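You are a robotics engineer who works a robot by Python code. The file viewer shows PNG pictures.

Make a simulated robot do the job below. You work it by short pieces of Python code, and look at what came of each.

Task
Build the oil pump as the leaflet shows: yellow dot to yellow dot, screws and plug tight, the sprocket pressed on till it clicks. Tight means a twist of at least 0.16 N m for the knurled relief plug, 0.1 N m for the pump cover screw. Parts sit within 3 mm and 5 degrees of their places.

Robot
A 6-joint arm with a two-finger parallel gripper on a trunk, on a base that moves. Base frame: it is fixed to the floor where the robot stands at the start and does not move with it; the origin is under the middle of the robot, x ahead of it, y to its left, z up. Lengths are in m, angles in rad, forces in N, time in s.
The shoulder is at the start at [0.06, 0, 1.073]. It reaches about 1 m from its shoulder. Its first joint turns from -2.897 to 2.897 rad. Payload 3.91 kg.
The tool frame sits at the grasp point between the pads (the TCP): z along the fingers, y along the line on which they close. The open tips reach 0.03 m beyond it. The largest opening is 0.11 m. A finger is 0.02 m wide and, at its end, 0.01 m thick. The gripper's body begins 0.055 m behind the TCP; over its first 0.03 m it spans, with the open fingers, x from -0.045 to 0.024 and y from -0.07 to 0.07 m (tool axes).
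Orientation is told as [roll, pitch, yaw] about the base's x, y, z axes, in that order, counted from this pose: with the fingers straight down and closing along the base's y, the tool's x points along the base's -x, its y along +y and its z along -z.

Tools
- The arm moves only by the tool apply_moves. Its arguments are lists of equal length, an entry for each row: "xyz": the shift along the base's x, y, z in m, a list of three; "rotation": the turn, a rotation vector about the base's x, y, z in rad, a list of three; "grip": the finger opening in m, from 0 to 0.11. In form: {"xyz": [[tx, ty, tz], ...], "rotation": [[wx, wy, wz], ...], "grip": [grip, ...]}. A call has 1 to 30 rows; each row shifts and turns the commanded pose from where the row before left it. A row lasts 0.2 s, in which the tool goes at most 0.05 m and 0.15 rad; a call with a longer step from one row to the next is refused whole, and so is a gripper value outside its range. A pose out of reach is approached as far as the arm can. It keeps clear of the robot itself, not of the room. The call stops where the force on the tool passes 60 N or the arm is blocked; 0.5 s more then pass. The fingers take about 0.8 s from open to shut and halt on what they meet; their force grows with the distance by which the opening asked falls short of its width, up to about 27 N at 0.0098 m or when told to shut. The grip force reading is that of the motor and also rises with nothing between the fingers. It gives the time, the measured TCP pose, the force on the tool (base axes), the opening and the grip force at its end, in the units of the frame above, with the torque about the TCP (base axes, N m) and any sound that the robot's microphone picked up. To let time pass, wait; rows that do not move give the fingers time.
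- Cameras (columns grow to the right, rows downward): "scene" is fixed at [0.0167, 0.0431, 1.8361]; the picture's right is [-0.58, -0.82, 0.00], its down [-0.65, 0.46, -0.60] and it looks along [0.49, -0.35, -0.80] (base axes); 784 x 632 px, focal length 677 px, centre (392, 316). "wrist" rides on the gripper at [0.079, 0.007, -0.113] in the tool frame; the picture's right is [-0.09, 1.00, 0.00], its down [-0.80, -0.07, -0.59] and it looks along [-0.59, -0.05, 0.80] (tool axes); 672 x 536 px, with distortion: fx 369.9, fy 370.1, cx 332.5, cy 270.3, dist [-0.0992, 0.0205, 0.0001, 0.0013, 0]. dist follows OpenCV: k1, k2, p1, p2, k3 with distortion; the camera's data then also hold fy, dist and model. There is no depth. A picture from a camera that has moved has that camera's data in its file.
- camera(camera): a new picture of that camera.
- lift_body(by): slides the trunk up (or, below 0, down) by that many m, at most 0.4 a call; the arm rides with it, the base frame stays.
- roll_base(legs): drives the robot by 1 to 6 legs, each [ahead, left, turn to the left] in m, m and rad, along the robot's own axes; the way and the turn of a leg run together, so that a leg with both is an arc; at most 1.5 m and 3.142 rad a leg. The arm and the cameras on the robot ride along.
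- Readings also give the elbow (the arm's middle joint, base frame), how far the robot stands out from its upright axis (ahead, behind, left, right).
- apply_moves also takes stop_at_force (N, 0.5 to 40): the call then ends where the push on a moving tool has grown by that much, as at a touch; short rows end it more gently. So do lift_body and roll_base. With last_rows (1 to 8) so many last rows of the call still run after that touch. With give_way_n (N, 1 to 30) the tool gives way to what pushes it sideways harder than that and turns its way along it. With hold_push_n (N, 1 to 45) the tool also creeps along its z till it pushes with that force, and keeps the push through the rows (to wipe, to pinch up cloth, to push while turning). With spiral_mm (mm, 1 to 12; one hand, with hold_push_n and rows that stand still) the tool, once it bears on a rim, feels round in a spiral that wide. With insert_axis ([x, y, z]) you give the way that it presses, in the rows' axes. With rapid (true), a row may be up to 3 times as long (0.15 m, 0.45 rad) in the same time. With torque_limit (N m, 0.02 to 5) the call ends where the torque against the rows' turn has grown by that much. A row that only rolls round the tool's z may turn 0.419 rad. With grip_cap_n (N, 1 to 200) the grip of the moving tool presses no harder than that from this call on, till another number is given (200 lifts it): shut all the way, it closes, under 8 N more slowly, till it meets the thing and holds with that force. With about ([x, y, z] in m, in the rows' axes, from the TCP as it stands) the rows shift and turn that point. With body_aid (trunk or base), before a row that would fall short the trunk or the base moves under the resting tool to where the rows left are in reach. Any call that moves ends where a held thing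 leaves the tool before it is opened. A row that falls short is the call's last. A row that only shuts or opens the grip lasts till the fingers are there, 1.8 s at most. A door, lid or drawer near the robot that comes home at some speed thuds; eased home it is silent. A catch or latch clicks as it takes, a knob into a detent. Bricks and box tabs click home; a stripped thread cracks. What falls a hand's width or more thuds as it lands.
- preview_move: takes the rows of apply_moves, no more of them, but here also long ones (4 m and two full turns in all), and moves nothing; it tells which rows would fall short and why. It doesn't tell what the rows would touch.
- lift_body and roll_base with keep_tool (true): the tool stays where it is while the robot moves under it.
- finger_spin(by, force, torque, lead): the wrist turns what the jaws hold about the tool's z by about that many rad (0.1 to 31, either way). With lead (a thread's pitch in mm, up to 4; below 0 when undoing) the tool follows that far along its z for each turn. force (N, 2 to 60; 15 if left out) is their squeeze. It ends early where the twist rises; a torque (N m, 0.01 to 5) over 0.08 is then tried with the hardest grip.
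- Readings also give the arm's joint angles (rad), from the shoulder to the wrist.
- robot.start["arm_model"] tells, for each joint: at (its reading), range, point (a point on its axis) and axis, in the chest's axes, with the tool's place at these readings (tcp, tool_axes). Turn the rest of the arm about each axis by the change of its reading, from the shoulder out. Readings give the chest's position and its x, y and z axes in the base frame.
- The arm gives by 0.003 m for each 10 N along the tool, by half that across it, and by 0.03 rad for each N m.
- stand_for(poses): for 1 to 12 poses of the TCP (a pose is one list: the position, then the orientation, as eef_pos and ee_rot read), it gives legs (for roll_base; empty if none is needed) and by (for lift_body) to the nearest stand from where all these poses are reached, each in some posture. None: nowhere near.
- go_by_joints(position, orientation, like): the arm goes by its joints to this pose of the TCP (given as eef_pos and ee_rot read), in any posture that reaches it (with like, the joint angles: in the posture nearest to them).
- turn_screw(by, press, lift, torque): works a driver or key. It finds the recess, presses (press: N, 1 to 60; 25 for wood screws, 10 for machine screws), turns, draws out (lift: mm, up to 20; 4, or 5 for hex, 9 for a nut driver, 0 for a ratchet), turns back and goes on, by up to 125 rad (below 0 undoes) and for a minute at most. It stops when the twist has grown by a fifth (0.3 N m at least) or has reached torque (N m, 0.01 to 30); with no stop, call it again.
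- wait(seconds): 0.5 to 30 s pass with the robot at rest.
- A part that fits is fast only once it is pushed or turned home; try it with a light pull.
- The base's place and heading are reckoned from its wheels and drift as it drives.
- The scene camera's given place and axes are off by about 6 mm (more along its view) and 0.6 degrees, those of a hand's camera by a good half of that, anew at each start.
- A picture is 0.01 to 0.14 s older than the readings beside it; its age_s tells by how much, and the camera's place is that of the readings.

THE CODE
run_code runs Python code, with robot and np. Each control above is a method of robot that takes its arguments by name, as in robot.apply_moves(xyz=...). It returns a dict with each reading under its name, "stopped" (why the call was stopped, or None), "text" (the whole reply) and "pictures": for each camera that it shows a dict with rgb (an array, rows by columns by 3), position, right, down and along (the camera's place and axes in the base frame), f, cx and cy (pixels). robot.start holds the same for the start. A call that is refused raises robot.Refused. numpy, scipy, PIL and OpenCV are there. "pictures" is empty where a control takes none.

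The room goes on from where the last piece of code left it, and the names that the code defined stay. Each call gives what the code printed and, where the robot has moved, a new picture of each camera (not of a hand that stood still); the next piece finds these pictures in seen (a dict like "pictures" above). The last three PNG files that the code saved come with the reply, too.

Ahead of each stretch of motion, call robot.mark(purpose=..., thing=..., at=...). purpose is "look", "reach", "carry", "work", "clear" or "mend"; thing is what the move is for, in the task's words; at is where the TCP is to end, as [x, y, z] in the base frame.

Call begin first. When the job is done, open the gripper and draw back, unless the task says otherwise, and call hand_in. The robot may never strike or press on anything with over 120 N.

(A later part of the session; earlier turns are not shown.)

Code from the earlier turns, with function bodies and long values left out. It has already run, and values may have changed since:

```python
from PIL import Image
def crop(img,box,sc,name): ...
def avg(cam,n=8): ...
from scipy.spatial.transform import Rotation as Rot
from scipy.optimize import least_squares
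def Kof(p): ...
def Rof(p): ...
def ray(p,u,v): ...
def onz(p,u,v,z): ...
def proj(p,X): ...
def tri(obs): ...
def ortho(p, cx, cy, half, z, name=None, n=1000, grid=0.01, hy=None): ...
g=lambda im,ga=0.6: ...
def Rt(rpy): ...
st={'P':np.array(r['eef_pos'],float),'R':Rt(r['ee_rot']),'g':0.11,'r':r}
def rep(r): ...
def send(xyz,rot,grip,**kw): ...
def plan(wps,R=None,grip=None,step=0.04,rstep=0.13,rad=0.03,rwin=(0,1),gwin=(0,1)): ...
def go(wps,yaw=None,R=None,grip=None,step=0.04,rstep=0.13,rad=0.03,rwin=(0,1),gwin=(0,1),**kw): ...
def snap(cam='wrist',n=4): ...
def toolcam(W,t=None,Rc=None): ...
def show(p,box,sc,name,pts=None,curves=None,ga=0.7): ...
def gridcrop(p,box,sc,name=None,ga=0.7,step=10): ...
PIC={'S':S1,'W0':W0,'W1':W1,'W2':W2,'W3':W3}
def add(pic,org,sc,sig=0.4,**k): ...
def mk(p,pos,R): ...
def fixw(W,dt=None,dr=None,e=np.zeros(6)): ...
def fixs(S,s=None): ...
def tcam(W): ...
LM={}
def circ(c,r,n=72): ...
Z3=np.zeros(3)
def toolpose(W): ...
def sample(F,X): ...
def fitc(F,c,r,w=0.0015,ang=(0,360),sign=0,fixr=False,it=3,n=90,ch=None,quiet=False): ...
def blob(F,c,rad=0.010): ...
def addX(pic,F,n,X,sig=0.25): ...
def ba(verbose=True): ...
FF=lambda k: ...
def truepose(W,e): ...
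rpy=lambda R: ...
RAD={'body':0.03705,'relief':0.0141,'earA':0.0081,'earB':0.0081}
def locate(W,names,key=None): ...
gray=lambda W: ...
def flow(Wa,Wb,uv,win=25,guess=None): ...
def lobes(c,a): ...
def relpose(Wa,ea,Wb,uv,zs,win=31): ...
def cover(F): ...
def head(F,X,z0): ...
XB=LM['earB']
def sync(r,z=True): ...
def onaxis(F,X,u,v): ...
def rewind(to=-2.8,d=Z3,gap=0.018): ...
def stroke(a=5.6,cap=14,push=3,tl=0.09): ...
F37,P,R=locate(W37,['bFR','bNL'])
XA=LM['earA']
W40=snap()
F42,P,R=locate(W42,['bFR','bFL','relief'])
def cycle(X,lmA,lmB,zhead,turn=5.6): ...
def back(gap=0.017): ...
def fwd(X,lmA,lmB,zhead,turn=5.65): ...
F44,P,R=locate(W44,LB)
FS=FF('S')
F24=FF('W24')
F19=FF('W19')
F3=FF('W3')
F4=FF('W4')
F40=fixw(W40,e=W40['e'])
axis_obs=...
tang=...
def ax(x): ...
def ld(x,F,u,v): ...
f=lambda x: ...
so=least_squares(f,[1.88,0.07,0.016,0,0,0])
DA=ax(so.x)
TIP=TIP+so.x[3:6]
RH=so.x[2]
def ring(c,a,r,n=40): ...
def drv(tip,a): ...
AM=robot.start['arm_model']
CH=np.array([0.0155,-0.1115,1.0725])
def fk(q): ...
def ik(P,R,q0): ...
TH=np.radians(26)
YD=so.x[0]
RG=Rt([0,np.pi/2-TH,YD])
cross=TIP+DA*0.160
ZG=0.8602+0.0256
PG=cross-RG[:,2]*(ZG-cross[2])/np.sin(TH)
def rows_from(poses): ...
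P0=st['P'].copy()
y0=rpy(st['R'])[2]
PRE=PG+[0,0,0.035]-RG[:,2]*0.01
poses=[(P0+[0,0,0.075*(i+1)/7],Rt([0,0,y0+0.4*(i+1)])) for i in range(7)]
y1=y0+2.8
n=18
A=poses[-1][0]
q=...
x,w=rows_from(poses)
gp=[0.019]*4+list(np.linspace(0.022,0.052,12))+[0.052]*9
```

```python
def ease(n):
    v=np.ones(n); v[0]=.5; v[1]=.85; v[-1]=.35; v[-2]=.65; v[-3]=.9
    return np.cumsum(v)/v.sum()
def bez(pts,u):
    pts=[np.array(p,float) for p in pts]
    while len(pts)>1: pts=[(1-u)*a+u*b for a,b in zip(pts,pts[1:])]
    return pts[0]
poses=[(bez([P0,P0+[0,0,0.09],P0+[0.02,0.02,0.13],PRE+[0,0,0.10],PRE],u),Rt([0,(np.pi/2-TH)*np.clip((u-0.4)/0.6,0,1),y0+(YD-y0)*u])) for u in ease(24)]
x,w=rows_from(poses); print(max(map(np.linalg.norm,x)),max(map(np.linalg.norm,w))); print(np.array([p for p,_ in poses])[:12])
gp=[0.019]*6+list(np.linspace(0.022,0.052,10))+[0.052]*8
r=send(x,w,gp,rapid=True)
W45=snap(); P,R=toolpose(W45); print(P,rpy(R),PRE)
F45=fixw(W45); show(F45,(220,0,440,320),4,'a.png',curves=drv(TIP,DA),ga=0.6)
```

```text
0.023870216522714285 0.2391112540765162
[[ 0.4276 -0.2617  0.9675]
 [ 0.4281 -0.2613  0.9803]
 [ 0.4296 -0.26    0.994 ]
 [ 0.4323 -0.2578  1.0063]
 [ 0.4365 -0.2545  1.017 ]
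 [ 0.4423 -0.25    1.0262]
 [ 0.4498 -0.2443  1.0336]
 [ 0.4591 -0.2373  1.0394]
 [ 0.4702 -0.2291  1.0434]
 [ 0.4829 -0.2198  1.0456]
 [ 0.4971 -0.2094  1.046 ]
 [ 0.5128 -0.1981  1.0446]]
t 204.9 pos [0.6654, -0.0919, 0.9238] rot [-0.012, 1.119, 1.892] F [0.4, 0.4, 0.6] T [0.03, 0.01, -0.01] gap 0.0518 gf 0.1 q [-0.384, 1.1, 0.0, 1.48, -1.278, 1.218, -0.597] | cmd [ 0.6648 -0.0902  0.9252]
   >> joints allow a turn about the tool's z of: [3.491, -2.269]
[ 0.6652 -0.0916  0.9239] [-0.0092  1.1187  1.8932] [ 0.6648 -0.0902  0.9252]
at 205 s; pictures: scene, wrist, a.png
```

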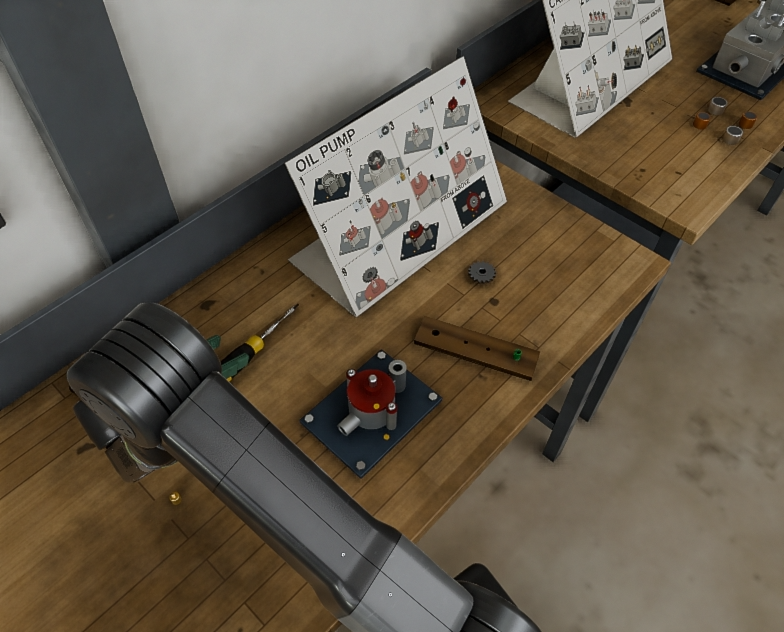

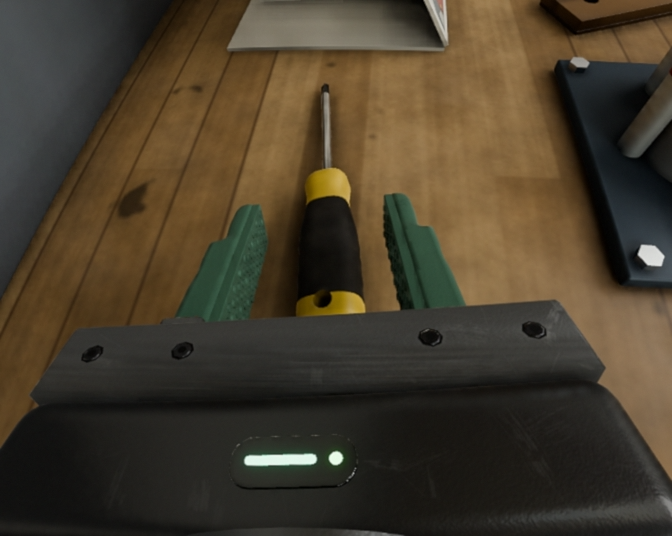

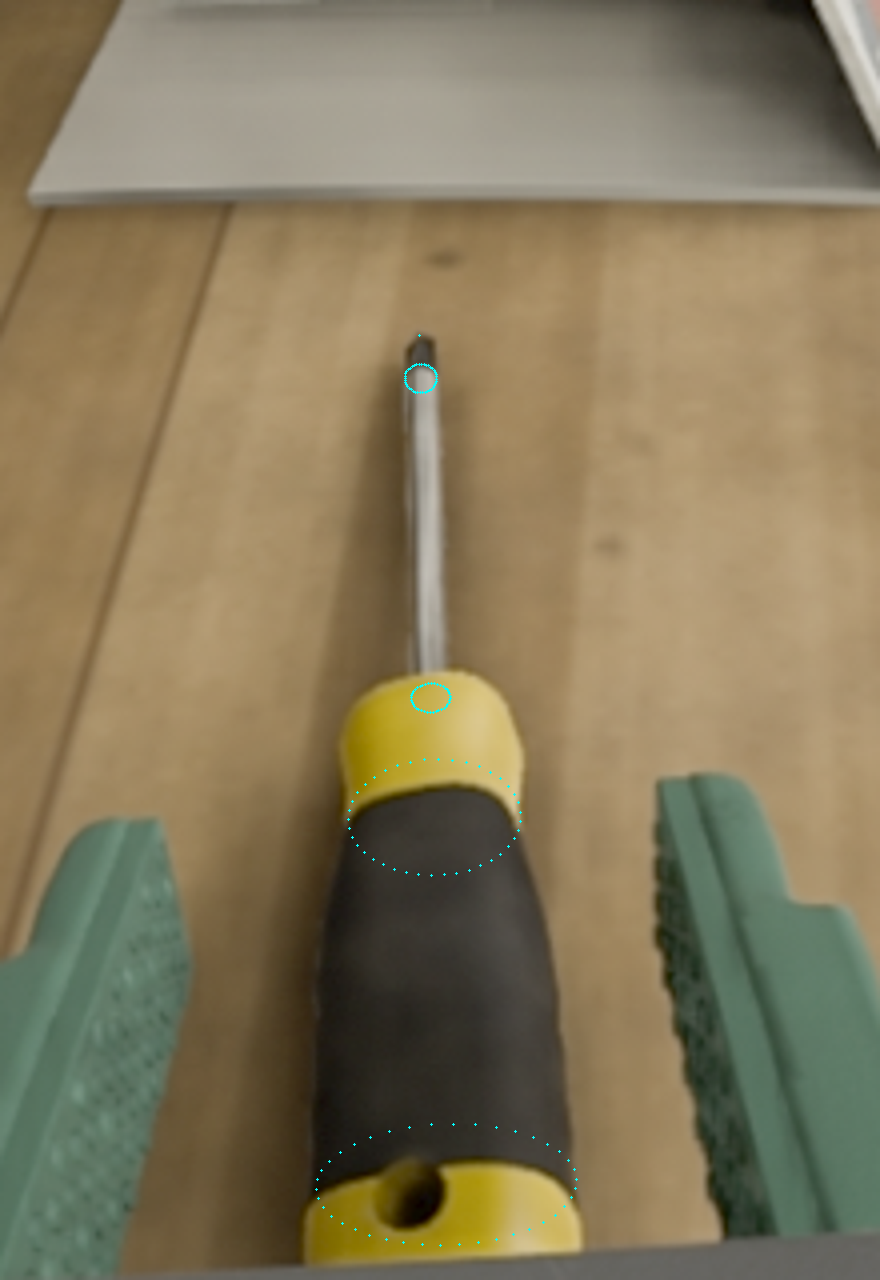

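```python
PIC['W45']=W45
add('W45',(220,0),4,0.5,tip=(422,334),knot1=(444,258),leafc=(30,198)); 
addX('W45',F45,'bFL',blob(F45,LM['bFL'],0.009),0.4); addX('W45',F45,'bFR',blob(F45,LM['bFR'],0.009),0.5)
st['P']=st['P']+[0.0003,-0.0008,-0.0008]
r=go([PG],step=0.01,grip=0.046,stop_at_force=5)
W46=snap(); P,R=toolpose(W46); print(P,rpy(R),PG)
if r['stopped'] is None:
    r=send([Z3],[Z3],[0])
    W47=snap(); P,R=toolpose(W47); print(P,rpy(R))
    Image.fromarray(np.hstack([show(fixw(W),(230,0,410,320),4,None,curves=drv(TIP,DA),ga=0.6) for W in (W46,W47)])).save('a.png')
```

```text
blob [ 0.5117 -0.161   0.875 ] area r 0.0066
  blob [ 0.5432 -0.3243  0.875 ] area r 0.0072
t 206.8 pos [0.667, -0.0986, 0.8875] rot [-0.005, 1.12, 1.895] F [0.4, -0.2, 0.4] T [0.0, 0.0, 0.0] gap 0.0455 gf 0.1 q [-0.367, 1.173, 0.0, 1.464, -1.312, 1.197, -0.543] | cmd [ 0.6678 -0.0988  0.8858]
   >> joints allow a turn about the tool's z of: [3.491, -2.443]
[ 0.6672 -0.0986  0.8872] [-0.0025  1.1202  1.8976] [ 0.6678 -0.0988  0.8858]
t 207.8 pos [0.6673, -0.0986, 0.8874] rot [-0.001, 1.121, 1.901] F [-0.4, 0.0, 0.5] T [-0.01, -0.01, 0.0] gap 0.0328 gf 27.5 q [-0.367, 1.173, 0.0, 1.461, -1.311, 1.199, -0.546] | cmd [ 0.6678 -0.0988  0.8858]
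   >> mean force: [-0.18, 0.13, -0.05]
   >> joints allow a turn about the tool's z of: [3.491, -2.443]
[ 0.6673 -0.0978  0.8873] [0.0006 1.1214 1.9013]
at 208 s; pictures: scene, wrist, a.png
```

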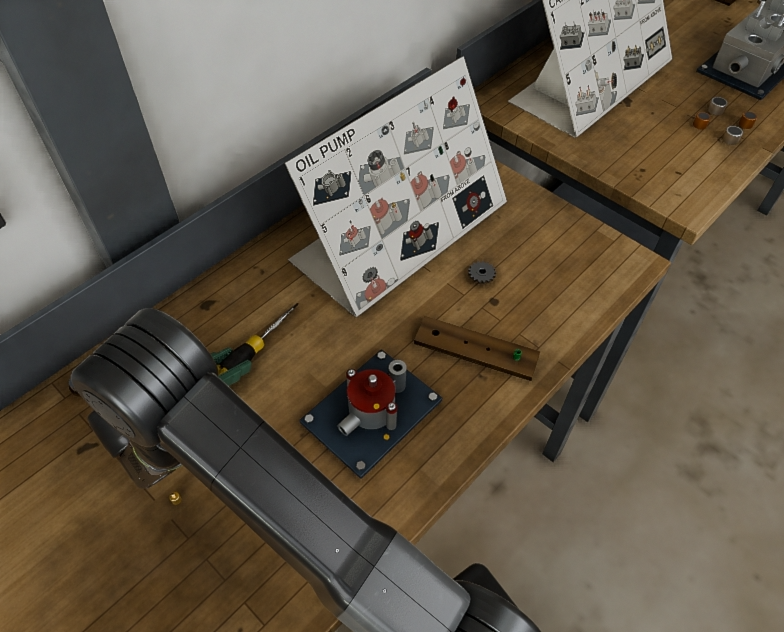

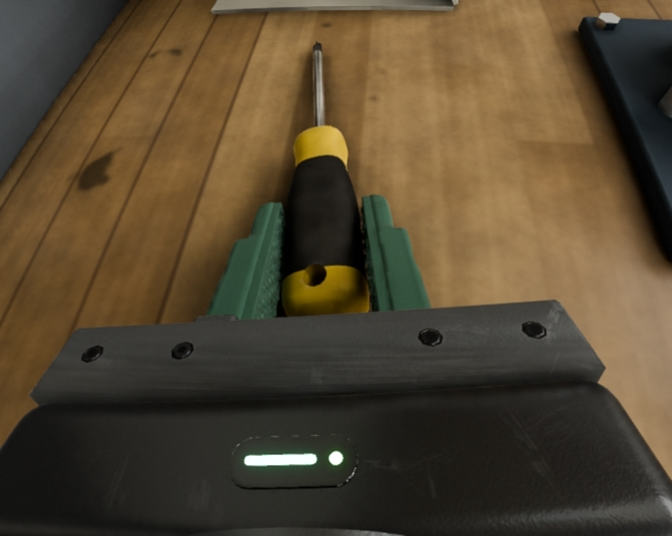

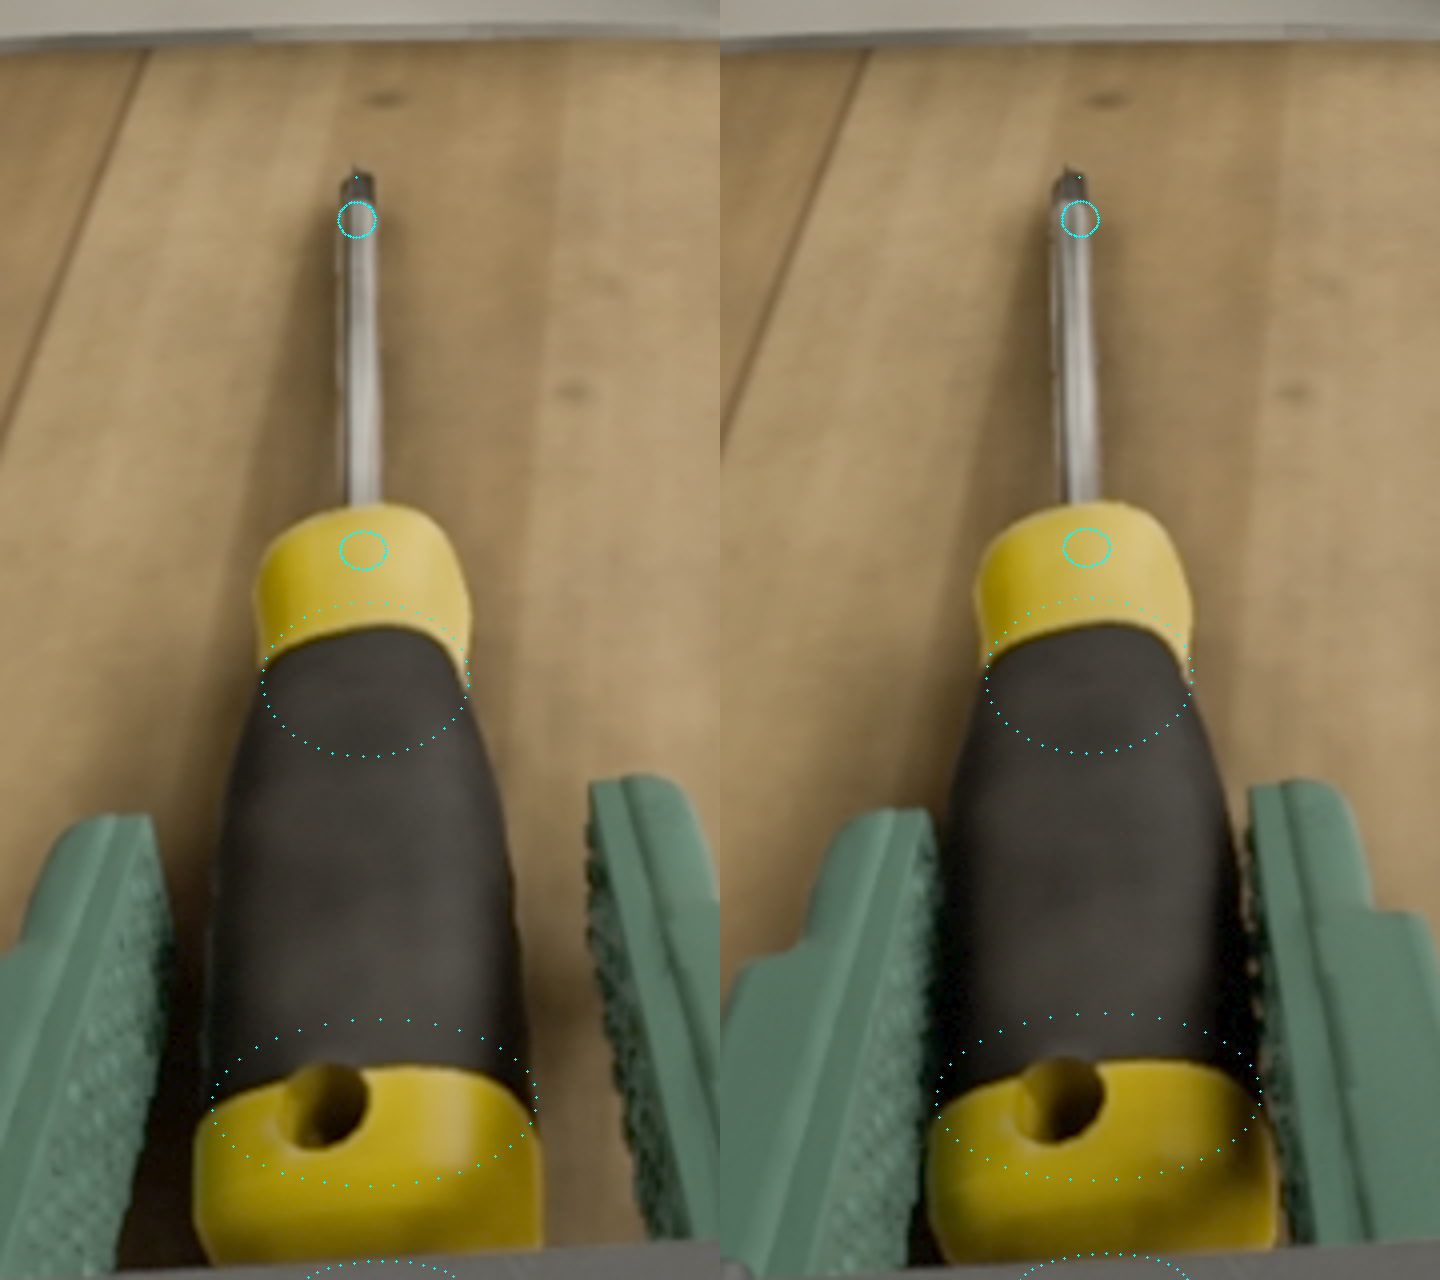

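```python
PGR,RGR=P.copy(),R.copy(); PGC=st['P'].copy()
T=tcam(W47); P46,R46=toolpose(W46)
t0=(R.T@(TIP-P)+R46.T@(TIP-P46))/2; h0=(R.T@(TIP+DA*0.17-P)+R46.T@(TIP+DA*0.17-P46))/2
HT=onz(T,230+(1069-720)/4,175/4,t0[2]); h0[1]=0
HD=(HT-h0)/np.linalg.norm(HT-h0); print(t0,HT,h0,HD)
ex=np.array([1.,0,0]); ex-=HD*(ex@HD); ex/=np.linalg.norm(ex); ey=np.cross(HD,ex)
for ph in (-15,-10,-5,0): print(ph,proj(T,HT-HD*0.195+0.0165*(np.cos(np.radians(ph))*ex+np.sin(np.radians(ph))*ey)),(230+340/4,275))
def Rdrv(yaw):
    ex=np.array([1.,0,0]); ex-=HD*(ex@HD); ex/=np.linalg.norm(ex)
    return Rt([0,0,yaw])@np.array([ex,np.cross(HD,ex),HD])
q=np.array(r['joint angles'])
for X in (XB,XA):
  for yw in (1.7,1.4,1.1,0.8,0.5,0.2,-0.1,-0.5):
    Rr=Rdrv(yw); p=np.array([X[0],X[1],0.931])-Rr@HT; q=ik(p,Rr,q); print(yw,p,np.round(q,2))
gridcrop(W47,(300,30,340,70),25,'a.png',0.5)
```

```text
[ 0.0583 -0.0005  0.1735] [ 0.0588 -0.0019  0.1735] [-0.0048  0.      0.0156] [ 0.3738 -0.0113  0.9274]
-15 [[309.7591 278.8734]] (315.0, 275)
-10 [[313.6861 278.1234]] (315.0, 275)
-5 [[317.7365 277.5457]] (315.0, 275)
0 [[321.8699 277.1472]] (315.0, 275)
1.7 [ 0.5146 -0.2554  1.1139] [ 0.58  0.54 -0.    1.42 -2.86 -1.46  0.79]
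1.4 [ 0.5115 -0.2554  1.1139] [ 0.61  0.49 -0.    1.5  -2.79 -1.35  1.02]
1.1 [ 0.5086 -0.2545  1.1139] [ 0.62  0.44 -0.    1.59 -2.74 -1.22  1.26]
0.8 [ 0.506  -0.2528  1.1139] [ 0.62  0.38  0.    1.67 -2.71 -1.09  1.51]
0.5 [ 0.5041 -0.2504  1.1139] [ 0.61  0.34  0.    1.73 -2.71 -0.95  1.8 ]
0.2 [ 0.503  -0.2475  1.1139] [ 0.57  0.29 -0.    1.77 -2.77 -0.84  2.15]
-0.1 [ 0.5028 -0.2444  1.1139] [ 0.52  0.27  0.    1.78 -2.9  -0.76  2.57]
-0.5 [ 0.5039 -0.2405  1.1139] [ 0.44  0.26 -0.    1.75 -3.16 -0.76  3.21]
1.7 [ 0.4292 -0.2719  1.1139] [ 0.72  0.4   0.    1.61 -2.9  -1.44  0.65]
1.4 [ 0.4261 -0.2719  1.1139] [ 0.76  0.36  0.    1.69 -2.82 -1.34  0.87]
1.1 [ 0.4232 -0.271   1.1139] [ 0.79  0.3   0.    1.76 -2.76 -1.24  1.1 ]
0.8 [ 0.4206 -0.2692  1.1139] [ 0.8   0.25  0.    1.84 -2.71 -1.12  1.34]
0.5 [ 0.4187 -0.2668  1.1139] [ 0.79  0.19 -0.    1.9  -2.69 -0.99  1.61]
0.2 [ 0.4176 -0.2639  1.1139] [ 0.76  0.15 -0.    1.95 -2.72 -0.87  1.93]
-0.1 [ 0.4174 -0.2609  1.1139] [ 0.71  0.11 -0.    1.97 -2.81 -0.77  2.33]
-0.5 [ 0.4185 -0.2569  1.1139] [ 0.61  0.09  0.    1.95 -3.06 -0.73  2.98]
at 208 s; pictures: a.png
```

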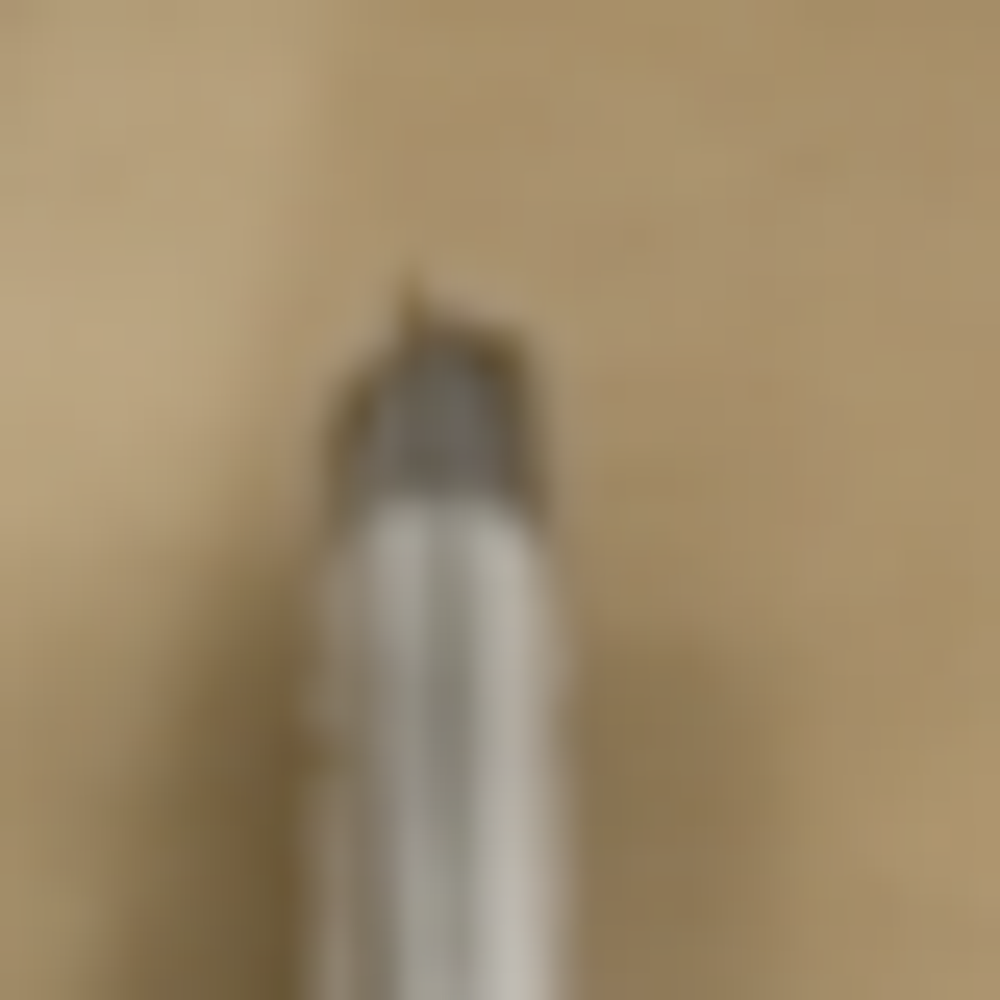

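```python
XA,XB=LM['earA'].copy(),LM['earB'].copy(); ZH=XB[2]+0.0109
def tippath(ctrl,R1,n,rwin=(0.08,0.95)):
    R0_=st['R']; w=Rot.from_matrix(R1@R0_.T).as_rotvec(); out=[]
    for u in ease(n):
        Rr=Rot.from_rotvec(w*np.clip((u-rwin[0])/(rwin[1]-rwin[0]),0,1)).as_matrix()@R0_
        out.append((bez([st['P']+R0_@HT]+ctrl,u)-Rr@HT,Rr))
    return out
t0=st['P']+st['R']@HT; tB=np.array([XB[0],XB[1],ZH+0.014])
poses=tippath([t0+[0,0.01,0.13],tB+[0.01,0,0.07],tB],Rdrv(1.43),17)
x,w=rows_from(poses); print(max(map(np.linalg.norm,x)),max(map(np.linalg.norm,w)))
q=np.array(r['joint angles'])
for p,Rr in poses: q=ik(p,Rr,q); print(p+Rr@HT,p,np.round(q,2))
pv=robot.preview_move(xyz=[list(a) for a in x],rotation=[list(a) for a in w],grip=[0]*len(x))['text']; print(pv)
assert pv.startswith('every row')
robot.mark(purpose='carry',thing='screwdriver',at=list(poses[-1][0]))
r=send(x,w,[0]*len(x))
W48=snap(); P,R=toolpose(W48); print(P+R@HT,R@HD)
gridcrop(W48,(200,0,520,180),4.3,'a.png')
```

```text
0.040657787964289496 0.1175859886666467
[ 0.7279 -0.269   0.875 ] [ 0.6671 -0.0978  0.8982] [-0.37  1.15  0.    1.47 -1.3   1.2  -0.57]
[ 0.724  -0.2672  0.8947] [ 0.6639 -0.0961  0.9205] [-0.37  1.1   0.    1.49 -1.27  1.2  -0.6 ]
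[ 0.7154 -0.2651  0.9152] [ 0.6606 -0.0964  0.961 ] [-0.37  0.99  0.    1.49 -1.15  1.15 -0.7 ]
[ 0.7031 -0.2629  0.9331] [ 0.6538 -0.099   0.9984] [-0.36  0.88  0.    1.49 -1.02  1.13 -0.81]
[ 0.6877 -0.2607  0.9483] [ 0.6439 -0.1039  1.0323] [-0.34  0.79  0.    1.48 -0.88  1.12 -0.93]
[ 0.67   -0.2585  0.9609] [ 0.6317 -0.1111  1.0627] [-0.31  0.7  -0.    1.47 -0.74  1.12 -1.03]
[ 0.6506 -0.2564  0.9708] [ 0.6177 -0.1204  1.0891] [-0.28  0.62 -0.    1.46 -0.61  1.13 -1.14]
[ 0.6302 -0.2544  0.9782] [ 0.6026 -0.1318  1.1115] [-0.23  0.55 -0.    1.45 -0.47  1.16 -1.24]
[ 0.6096 -0.2525  0.983 ] [ 0.5869 -0.145   1.1296] [-0.18  0.49  0.    1.43 -0.34  1.19 -1.33]
[ 0.5892 -0.2507  0.9852] [ 0.5712 -0.16    1.1433] [-0.11  0.44  0.    1.42 -0.21  1.22 -1.42]
[ 0.57   -0.2491  0.9848] [ 0.5562 -0.1764  1.1524] [-0.03  0.41 -0.    1.41 -0.09  1.26 -1.51]
[ 0.5524 -0.2477  0.9819] [ 0.5425 -0.1941  1.1568] [ 0.06  0.39  0.    1.39  0.04  1.3  -1.6 ]
[ 0.5372 -0.2466  0.9765] [ 0.5307 -0.2129  1.1565] [ 0.15  0.39  0.    1.38  0.15  1.35 -1.68]
[ 0.5251 -0.2458  0.9687] [ 0.5214 -0.2325  1.1514] [ 0.24  0.41  0.    1.36  0.26  1.4  -1.76]
[ 0.5175 -0.2453  0.9595] [ 0.5157 -0.2507  1.1426] [ 0.33  0.45 -0.    1.34  0.35  1.44 -1.83]
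[ 0.5141 -0.2452  0.9516] [ 0.5128 -0.2554  1.1345] [ 0.35  0.46 -0.    1.35  0.38  1.44 -1.85]
[ 0.5131 -0.2452  0.9469] [ 0.5118 -0.2554  1.1298] [ 0.35  0.46 -0.    1.36  0.38  1.43 -1.86]
every row is in reach
t 212.4 pos [0.5122, -0.2555, 1.1303] rot [0.016, -0.382, 1.424] F [0.4, 0.9, -1.8] T [-0.05, 0.0, -0.01] gap 0.0328 gf 26.8 q [0.346, 0.461, 0.0, 1.356, 0.374, 1.431, -1.847] | cmd [ 0.5118 -0.2554  1.1298]
   >> joints allow a turn about the tool's z of: [4.712, -1.047]
[ 0.5126 -0.2453  0.9478] [-0.004  -0.0005 -1.    ]
at 212 s; pictures: scene, wrist, a.png
```

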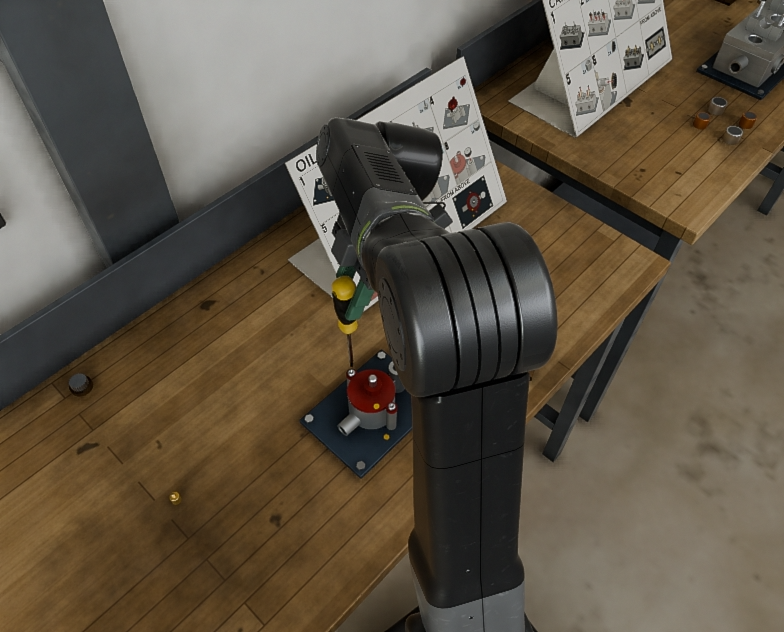

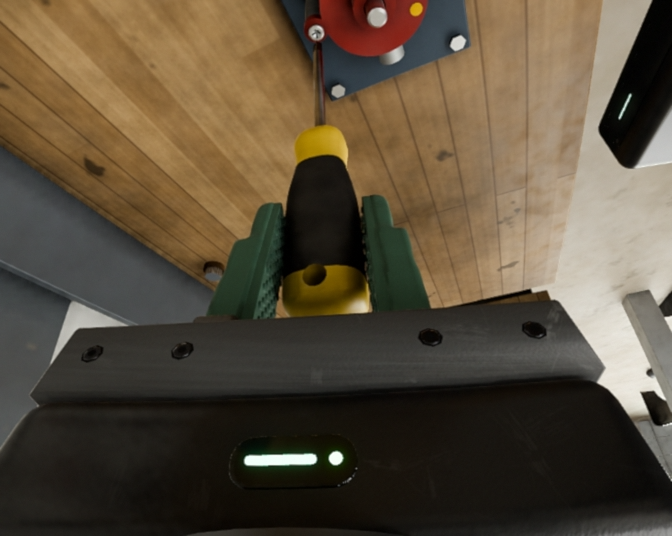

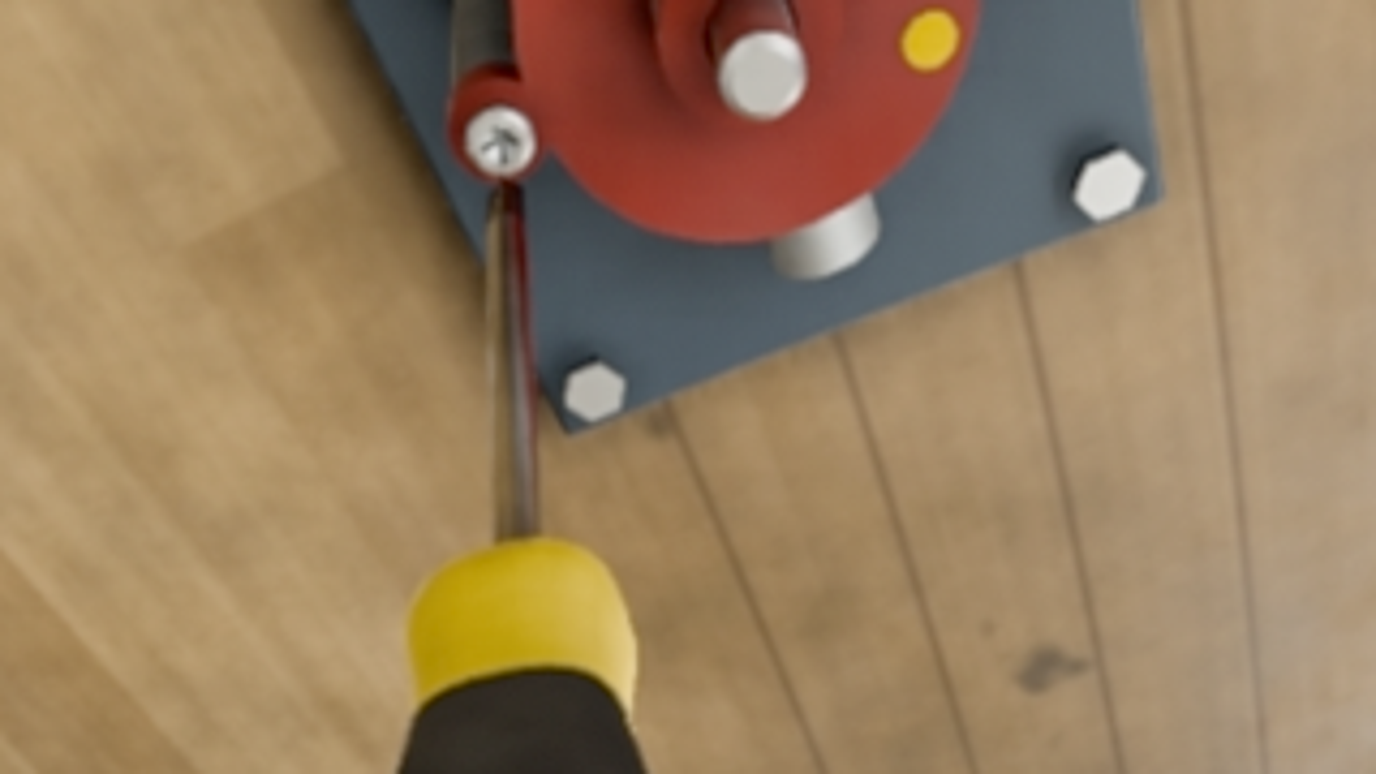

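```python
LM['cd']=fitc(FF('W32'),[0.442,-0.244,0.9289],0.0044)[0]; RAD['cd']=0.00435
LM['hB']=np.array([XB[0],XB[1],ZH-0.0008]); LM['hA']=np.array([XA[0],XA[1],ZH-0.0008]); RAD['hB']=RAD['hA']=0.0051
def dcheck(X,lm,name='a.png'):
    W=snap(); S=fixs(snap('scene',6)); F,P,R=locate(W,lm); tip=P+R@HT
    print('tip',tip,'err',np.array([X[0],X[1],ZH])-tip,'axis',R@HD,'hole shift',flow(W47,W,[(315,275),(321,156)],21)-[(315,275),(321,156)])
    u,v=proj(S,tip)[0].astype(int)
    Image.fromarray(np.hstack([show(F,(292,10,342,90),13,None,pts=[tip],ga=0.6),show(S,(u-25,v-60,u+25,v+20),13,None,pts=[tip,tip-R@HD*0.05,tip-R@HD*0.1,[X[0],X[1],ZH]],ga=0.6)])).save(name)
    return F,P,R,tip
F,P,R,tip=dcheck(XB,['bFL','bNL','cd','hB'])
```

```text
circle [ 0.4418 -0.2441  0.9289] r 0.0043 inl 90 / 90
located [ 0.5123 -0.2559  1.1312] [ 0.0163 -0.3825  1.4248] cmd [ 0.5118 -0.2554  1.1298] [ 0.0122 -0.3832  1.43  ] 
  e [ 0.3 -0.4  0.5  0.4 -0.1  0.4] res {'bFL': [0.2, -0.1], 'bNL': [-0.1, 0.2], 'cd': [0.2, -0.3], 'hB': [-0.2, 0.2]}
tip [ 0.5129 -0.2456  0.9483] err [ 0.0002  0.0005 -0.0154] axis [-0.0039 -0.0001 -1.    ] hole shift [[-0.5671  0.3075]
 [ 2.0025 -0.7499]]
at 212 s; pictures: a.png
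```

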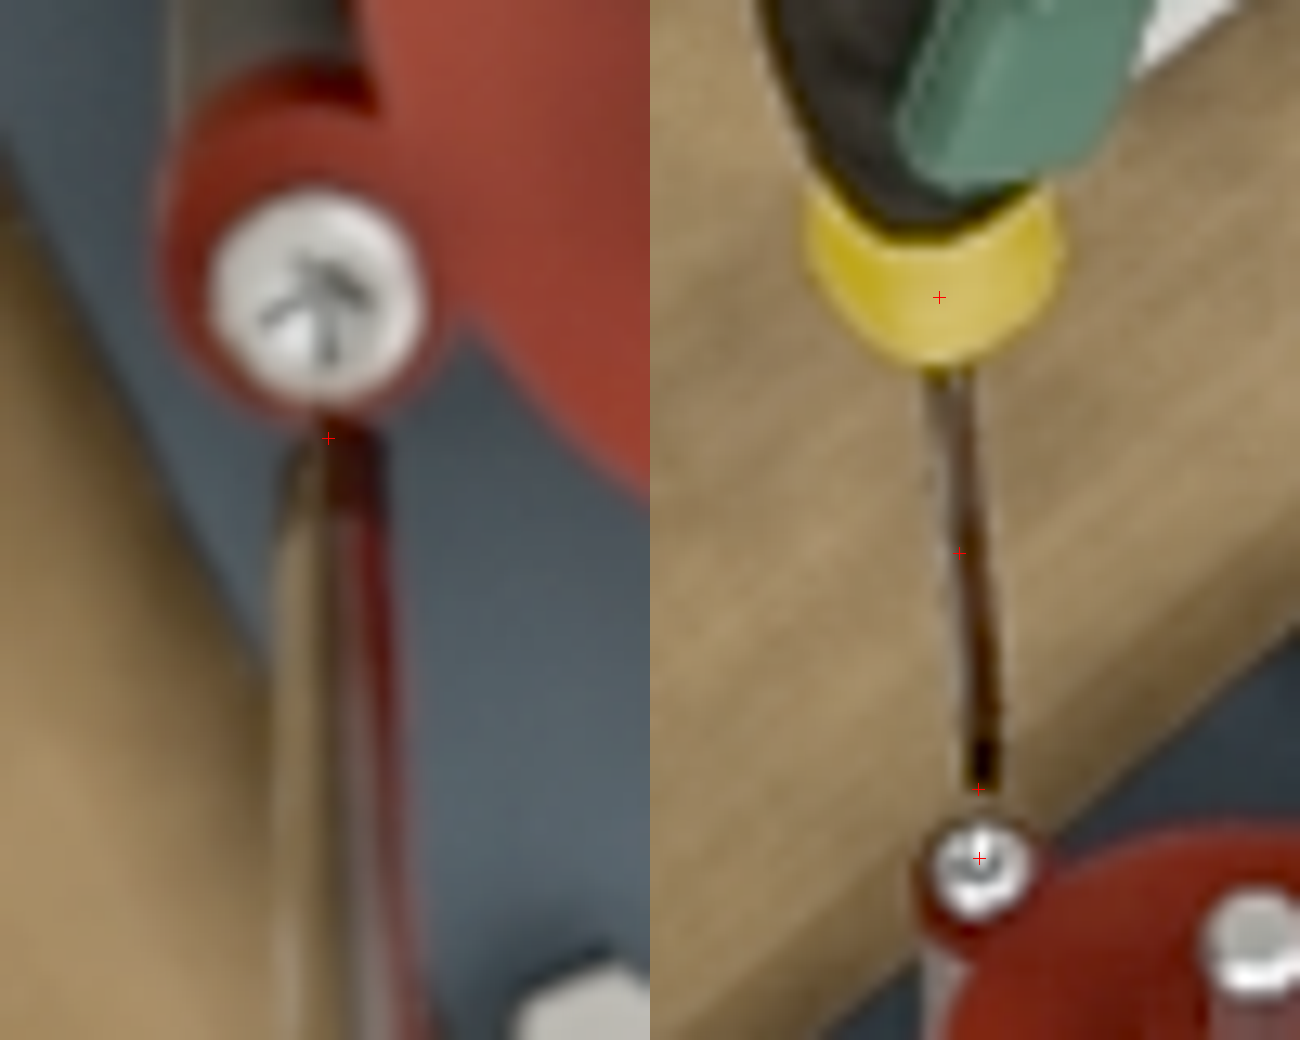

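```python
robot.mark(purpose='work',thing='pump cover screw',at=list(st['P']-[0,0,0.018]))
r=go([st['P']+[0.0002,0.0005,-0.0125]],step=0.005)
F,P,R,tip=dcheck(XB,['bFL','bNL','cd'])
e=XB-tip
if np.linalg.norm(e[:2])<0.0012:
    r=send([[e[0]*.6,e[1]*.6,-0.001]]+[[0,0,-0.0015]]*5,[Z3]*6,[0]*6,stop_at_force=6)
    F,P,R,tip=dcheck(XB,['bFL','bNL','cd'],'b.png')
```

```text
t 213.6 pos [0.512, -0.2546, 1.1174] rot [0.016, -0.382, 1.424] F [-0.1, 0.2, -0.5] T [-0.04, -0.04, 0.02] gap 0.0328 gf 26.5 q [0.346, 0.473, 0.0, 1.377, 0.375, 1.4, -1.857] | cmd [ 0.512  -0.2549  1.1173]
   >> joints allow a turn about the tool's z of: [4.712, -1.047]
located [ 0.5117 -0.255   1.1179] [ 0.0163 -0.3835  1.4244] cmd [ 0.512  -0.2549  1.1173] [ 0.0122 -0.3832  1.43  ] 
  e [ 0.1 -1.   0.1  0.8 -0.3 -0.5] res {'bFL': [-0.0, 0.1], 'bNL': [-0.0, 0.2], 'cd': [0.0, -0.3]}
tip [ 0.5123 -0.2446  0.935 ] err [ 0.0008 -0.0006 -0.0021] axis [-0.0037  0.0009 -1.    ] hole shift [[-0.4904  0.1551]
 [ 0.8802 -0.5435]]
t 215.0 pos [0.5117, -0.2538, 1.1113] rot [0.012, -0.384, 1.426] F [0.0, 0.1, 4.7] T [0.02, 0.06, 0.02] gap 0.0328 gf 26.9 q [0.346, 0.48, 0.0, 1.386, 0.38, 1.382, -1.868] | cmd [ 0.5125 -0.2553  1.1088]
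   >> joints allow a turn about the tool's z of: [4.887, -1.047]
located [ 0.5122 -0.2548  1.1117] [ 0.0122 -0.3852  1.425 ] cmd [ 0.5125 -0.2553  1.1088] [ 0.0122 -0.3832  1.43  ] 
  e [ 0.3 -0.8  0.2  1.  -0.6 -0.6] res {'bFL': [-0.0, 0.1], 'bNL': [-0.1, 0.2], 'cd': [0.0, -0.3]}
tip [ 0.5136 -0.2442  0.9288] err [-0.0005 -0.001   0.0041] axis [ 0.0002  0.002  -1.    ] hole shift [[-0.6292  0.4709]
 [ 3.4218 -0.9713]]
at 215 s; pictures: scene, wrist, a.png, b.png
```

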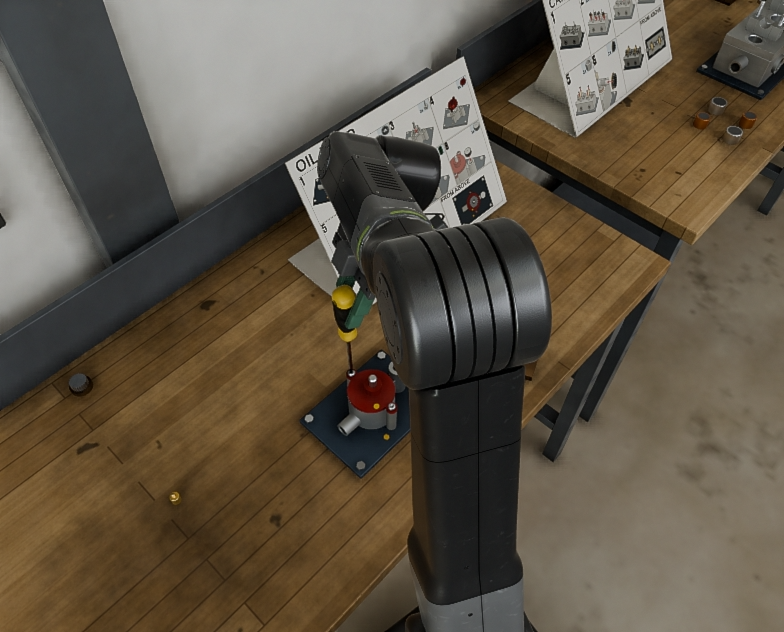

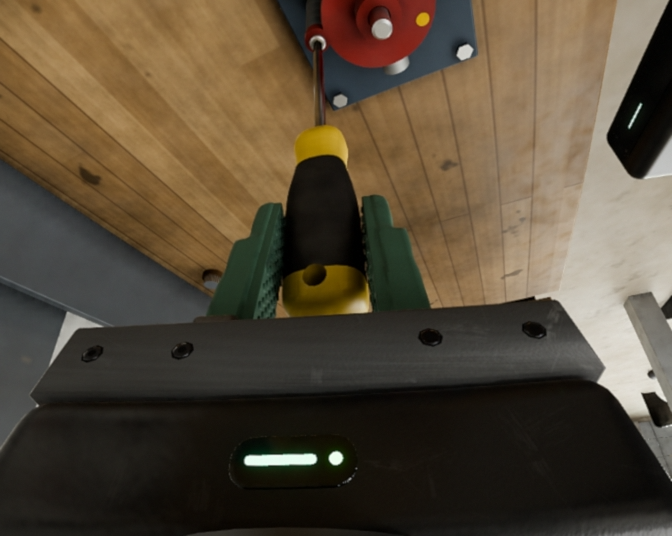

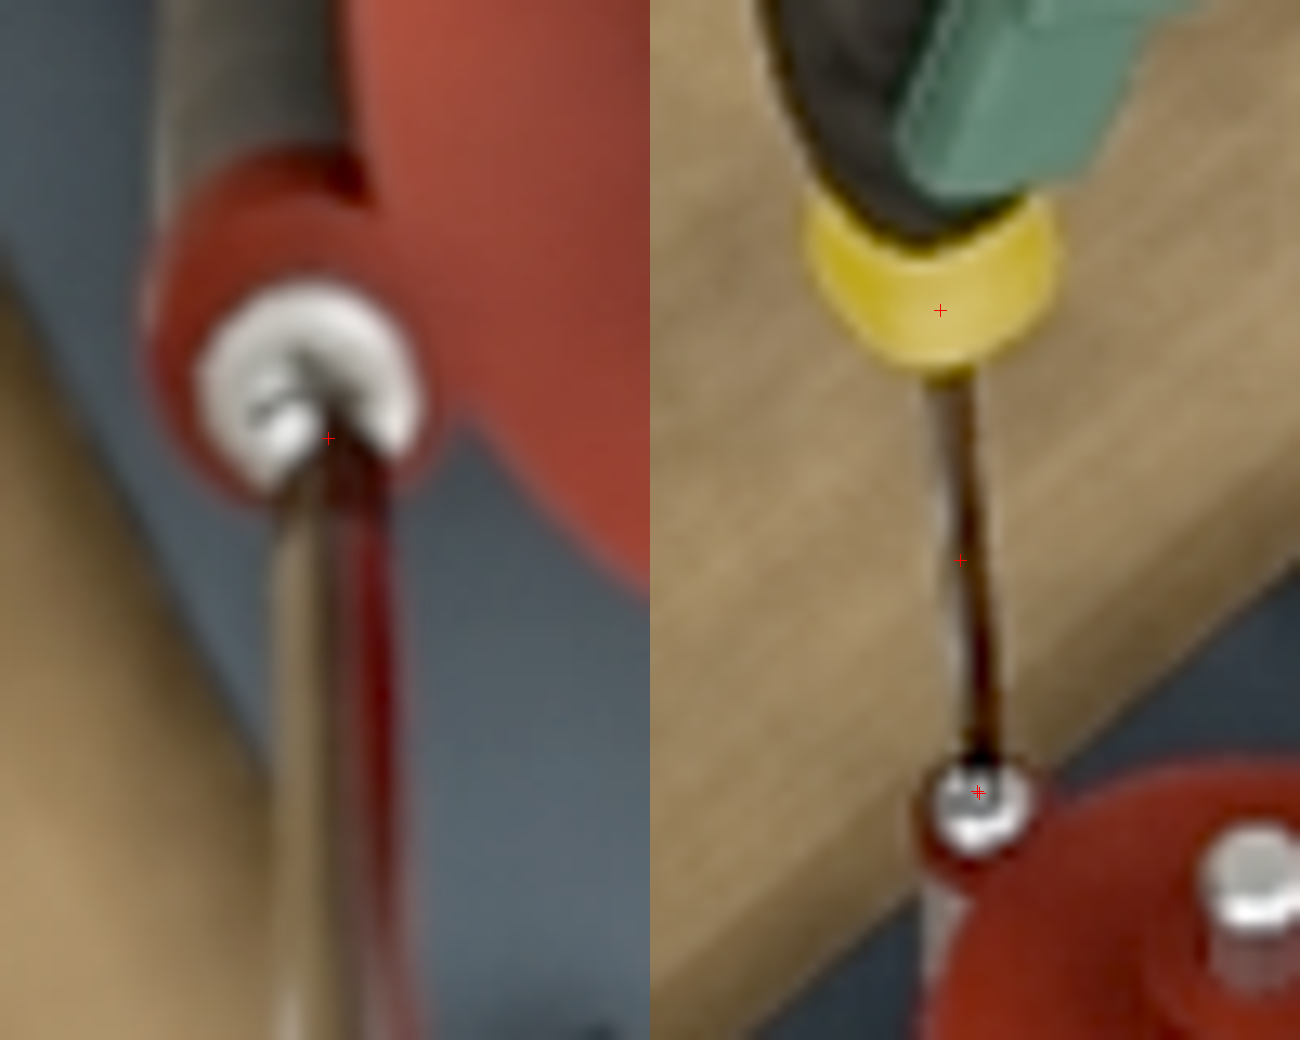

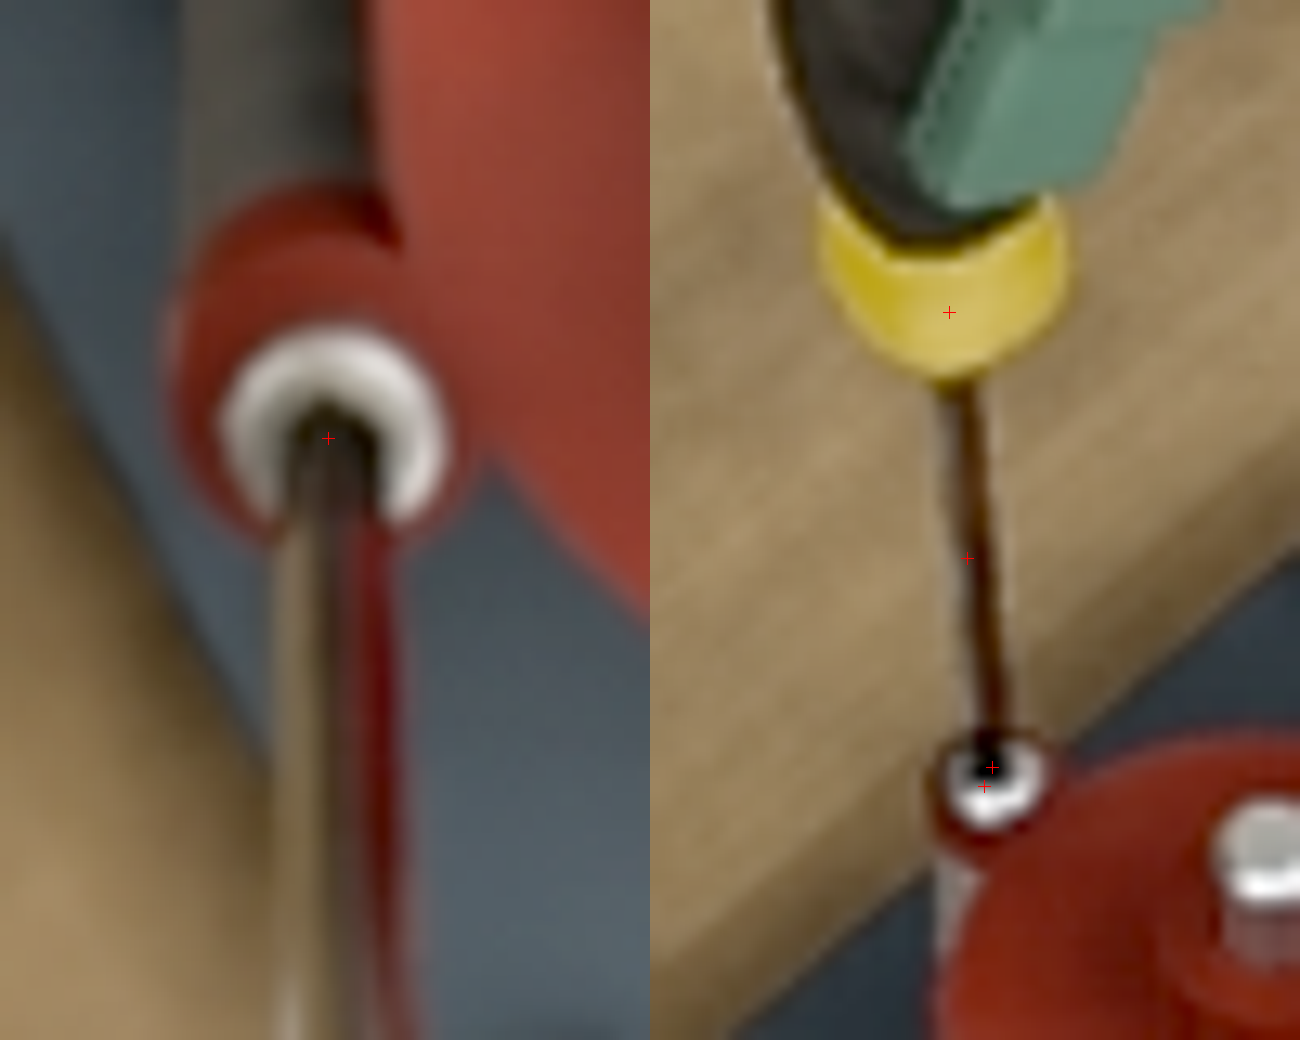

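```python
HT=HT+0.0009*ex
def twist(X,P,n=14,da=0.05,tl=0.25):
    ab=np.array([X[0],X[1],ZH])-P
    r=robot.apply_moves(xyz=[[0,0,0]]*n,rotation=[[0,0,-da]]*n,grip=[0]*n,about=[float(v) for v in ab],torque_limit=tl)
    st['r']=r; rep(r); return r
r=send([[0,0,-0.0017]],[Z3],[0])
r=twist(XB,P)
F,P,R,tip=dcheck(XB,['bFL','bNL'])
```

```text
t 215.5 pos [0.5113, -0.2542, 1.1112] rot [0.012, -0.385, 1.425] F [0.2, 0.4, 11.4] T [0.14, -0.01, 0.01] gap 0.0328 gf 27.3 q [0.347, 0.48, 0.0, 1.386, 0.382, 1.382, -1.869] | cmd [ 0.5125 -0.2553  1.1071]
   >> joints allow a turn about the tool's z of: [4.887, -1.047]
t 217.4 pos [0.5116, -0.2551, 1.1113] rot [0.019, -0.391, 1.17] F [-0.1, 0.0, -0.4] T [0.04, 0.11, 0.07] gap 0.0328 gf 26.7 q [0.356, 0.44, 0.0, 1.438, 0.407, 1.29, -1.651] | cmd [ 0.5125 -0.2553  1.1071]
   >> joints allow a turn about the tool's z of: [4.538, -1.222]
   >> stopped in row 6: the torque grew by the amount asked; the commanded pose is now the measured one
located [ 0.5109 -0.2551  1.1117] [ 0.0194 -0.3892  1.1713] cmd [ 0.5125 -0.2553  1.1071] [ 0.0122 -0.3832  1.43  ] 
  e [-0.4 -0.5 -0.5 -0.5  0.4 -0.1] res {'bFL': [-0.0, -0.1], 'bNL': [0.0, 0.0]}
tip [ 0.5137 -0.2448  0.9289] err [-0.0006 -0.0004  0.004 ] axis [-0.0038  0.0082 -1.    ] hole shift [[ 0.6305 -0.747 ]
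 [-0.7022 -0.2264]]
at 217 s; pictures: scene, wrist, a.png
```

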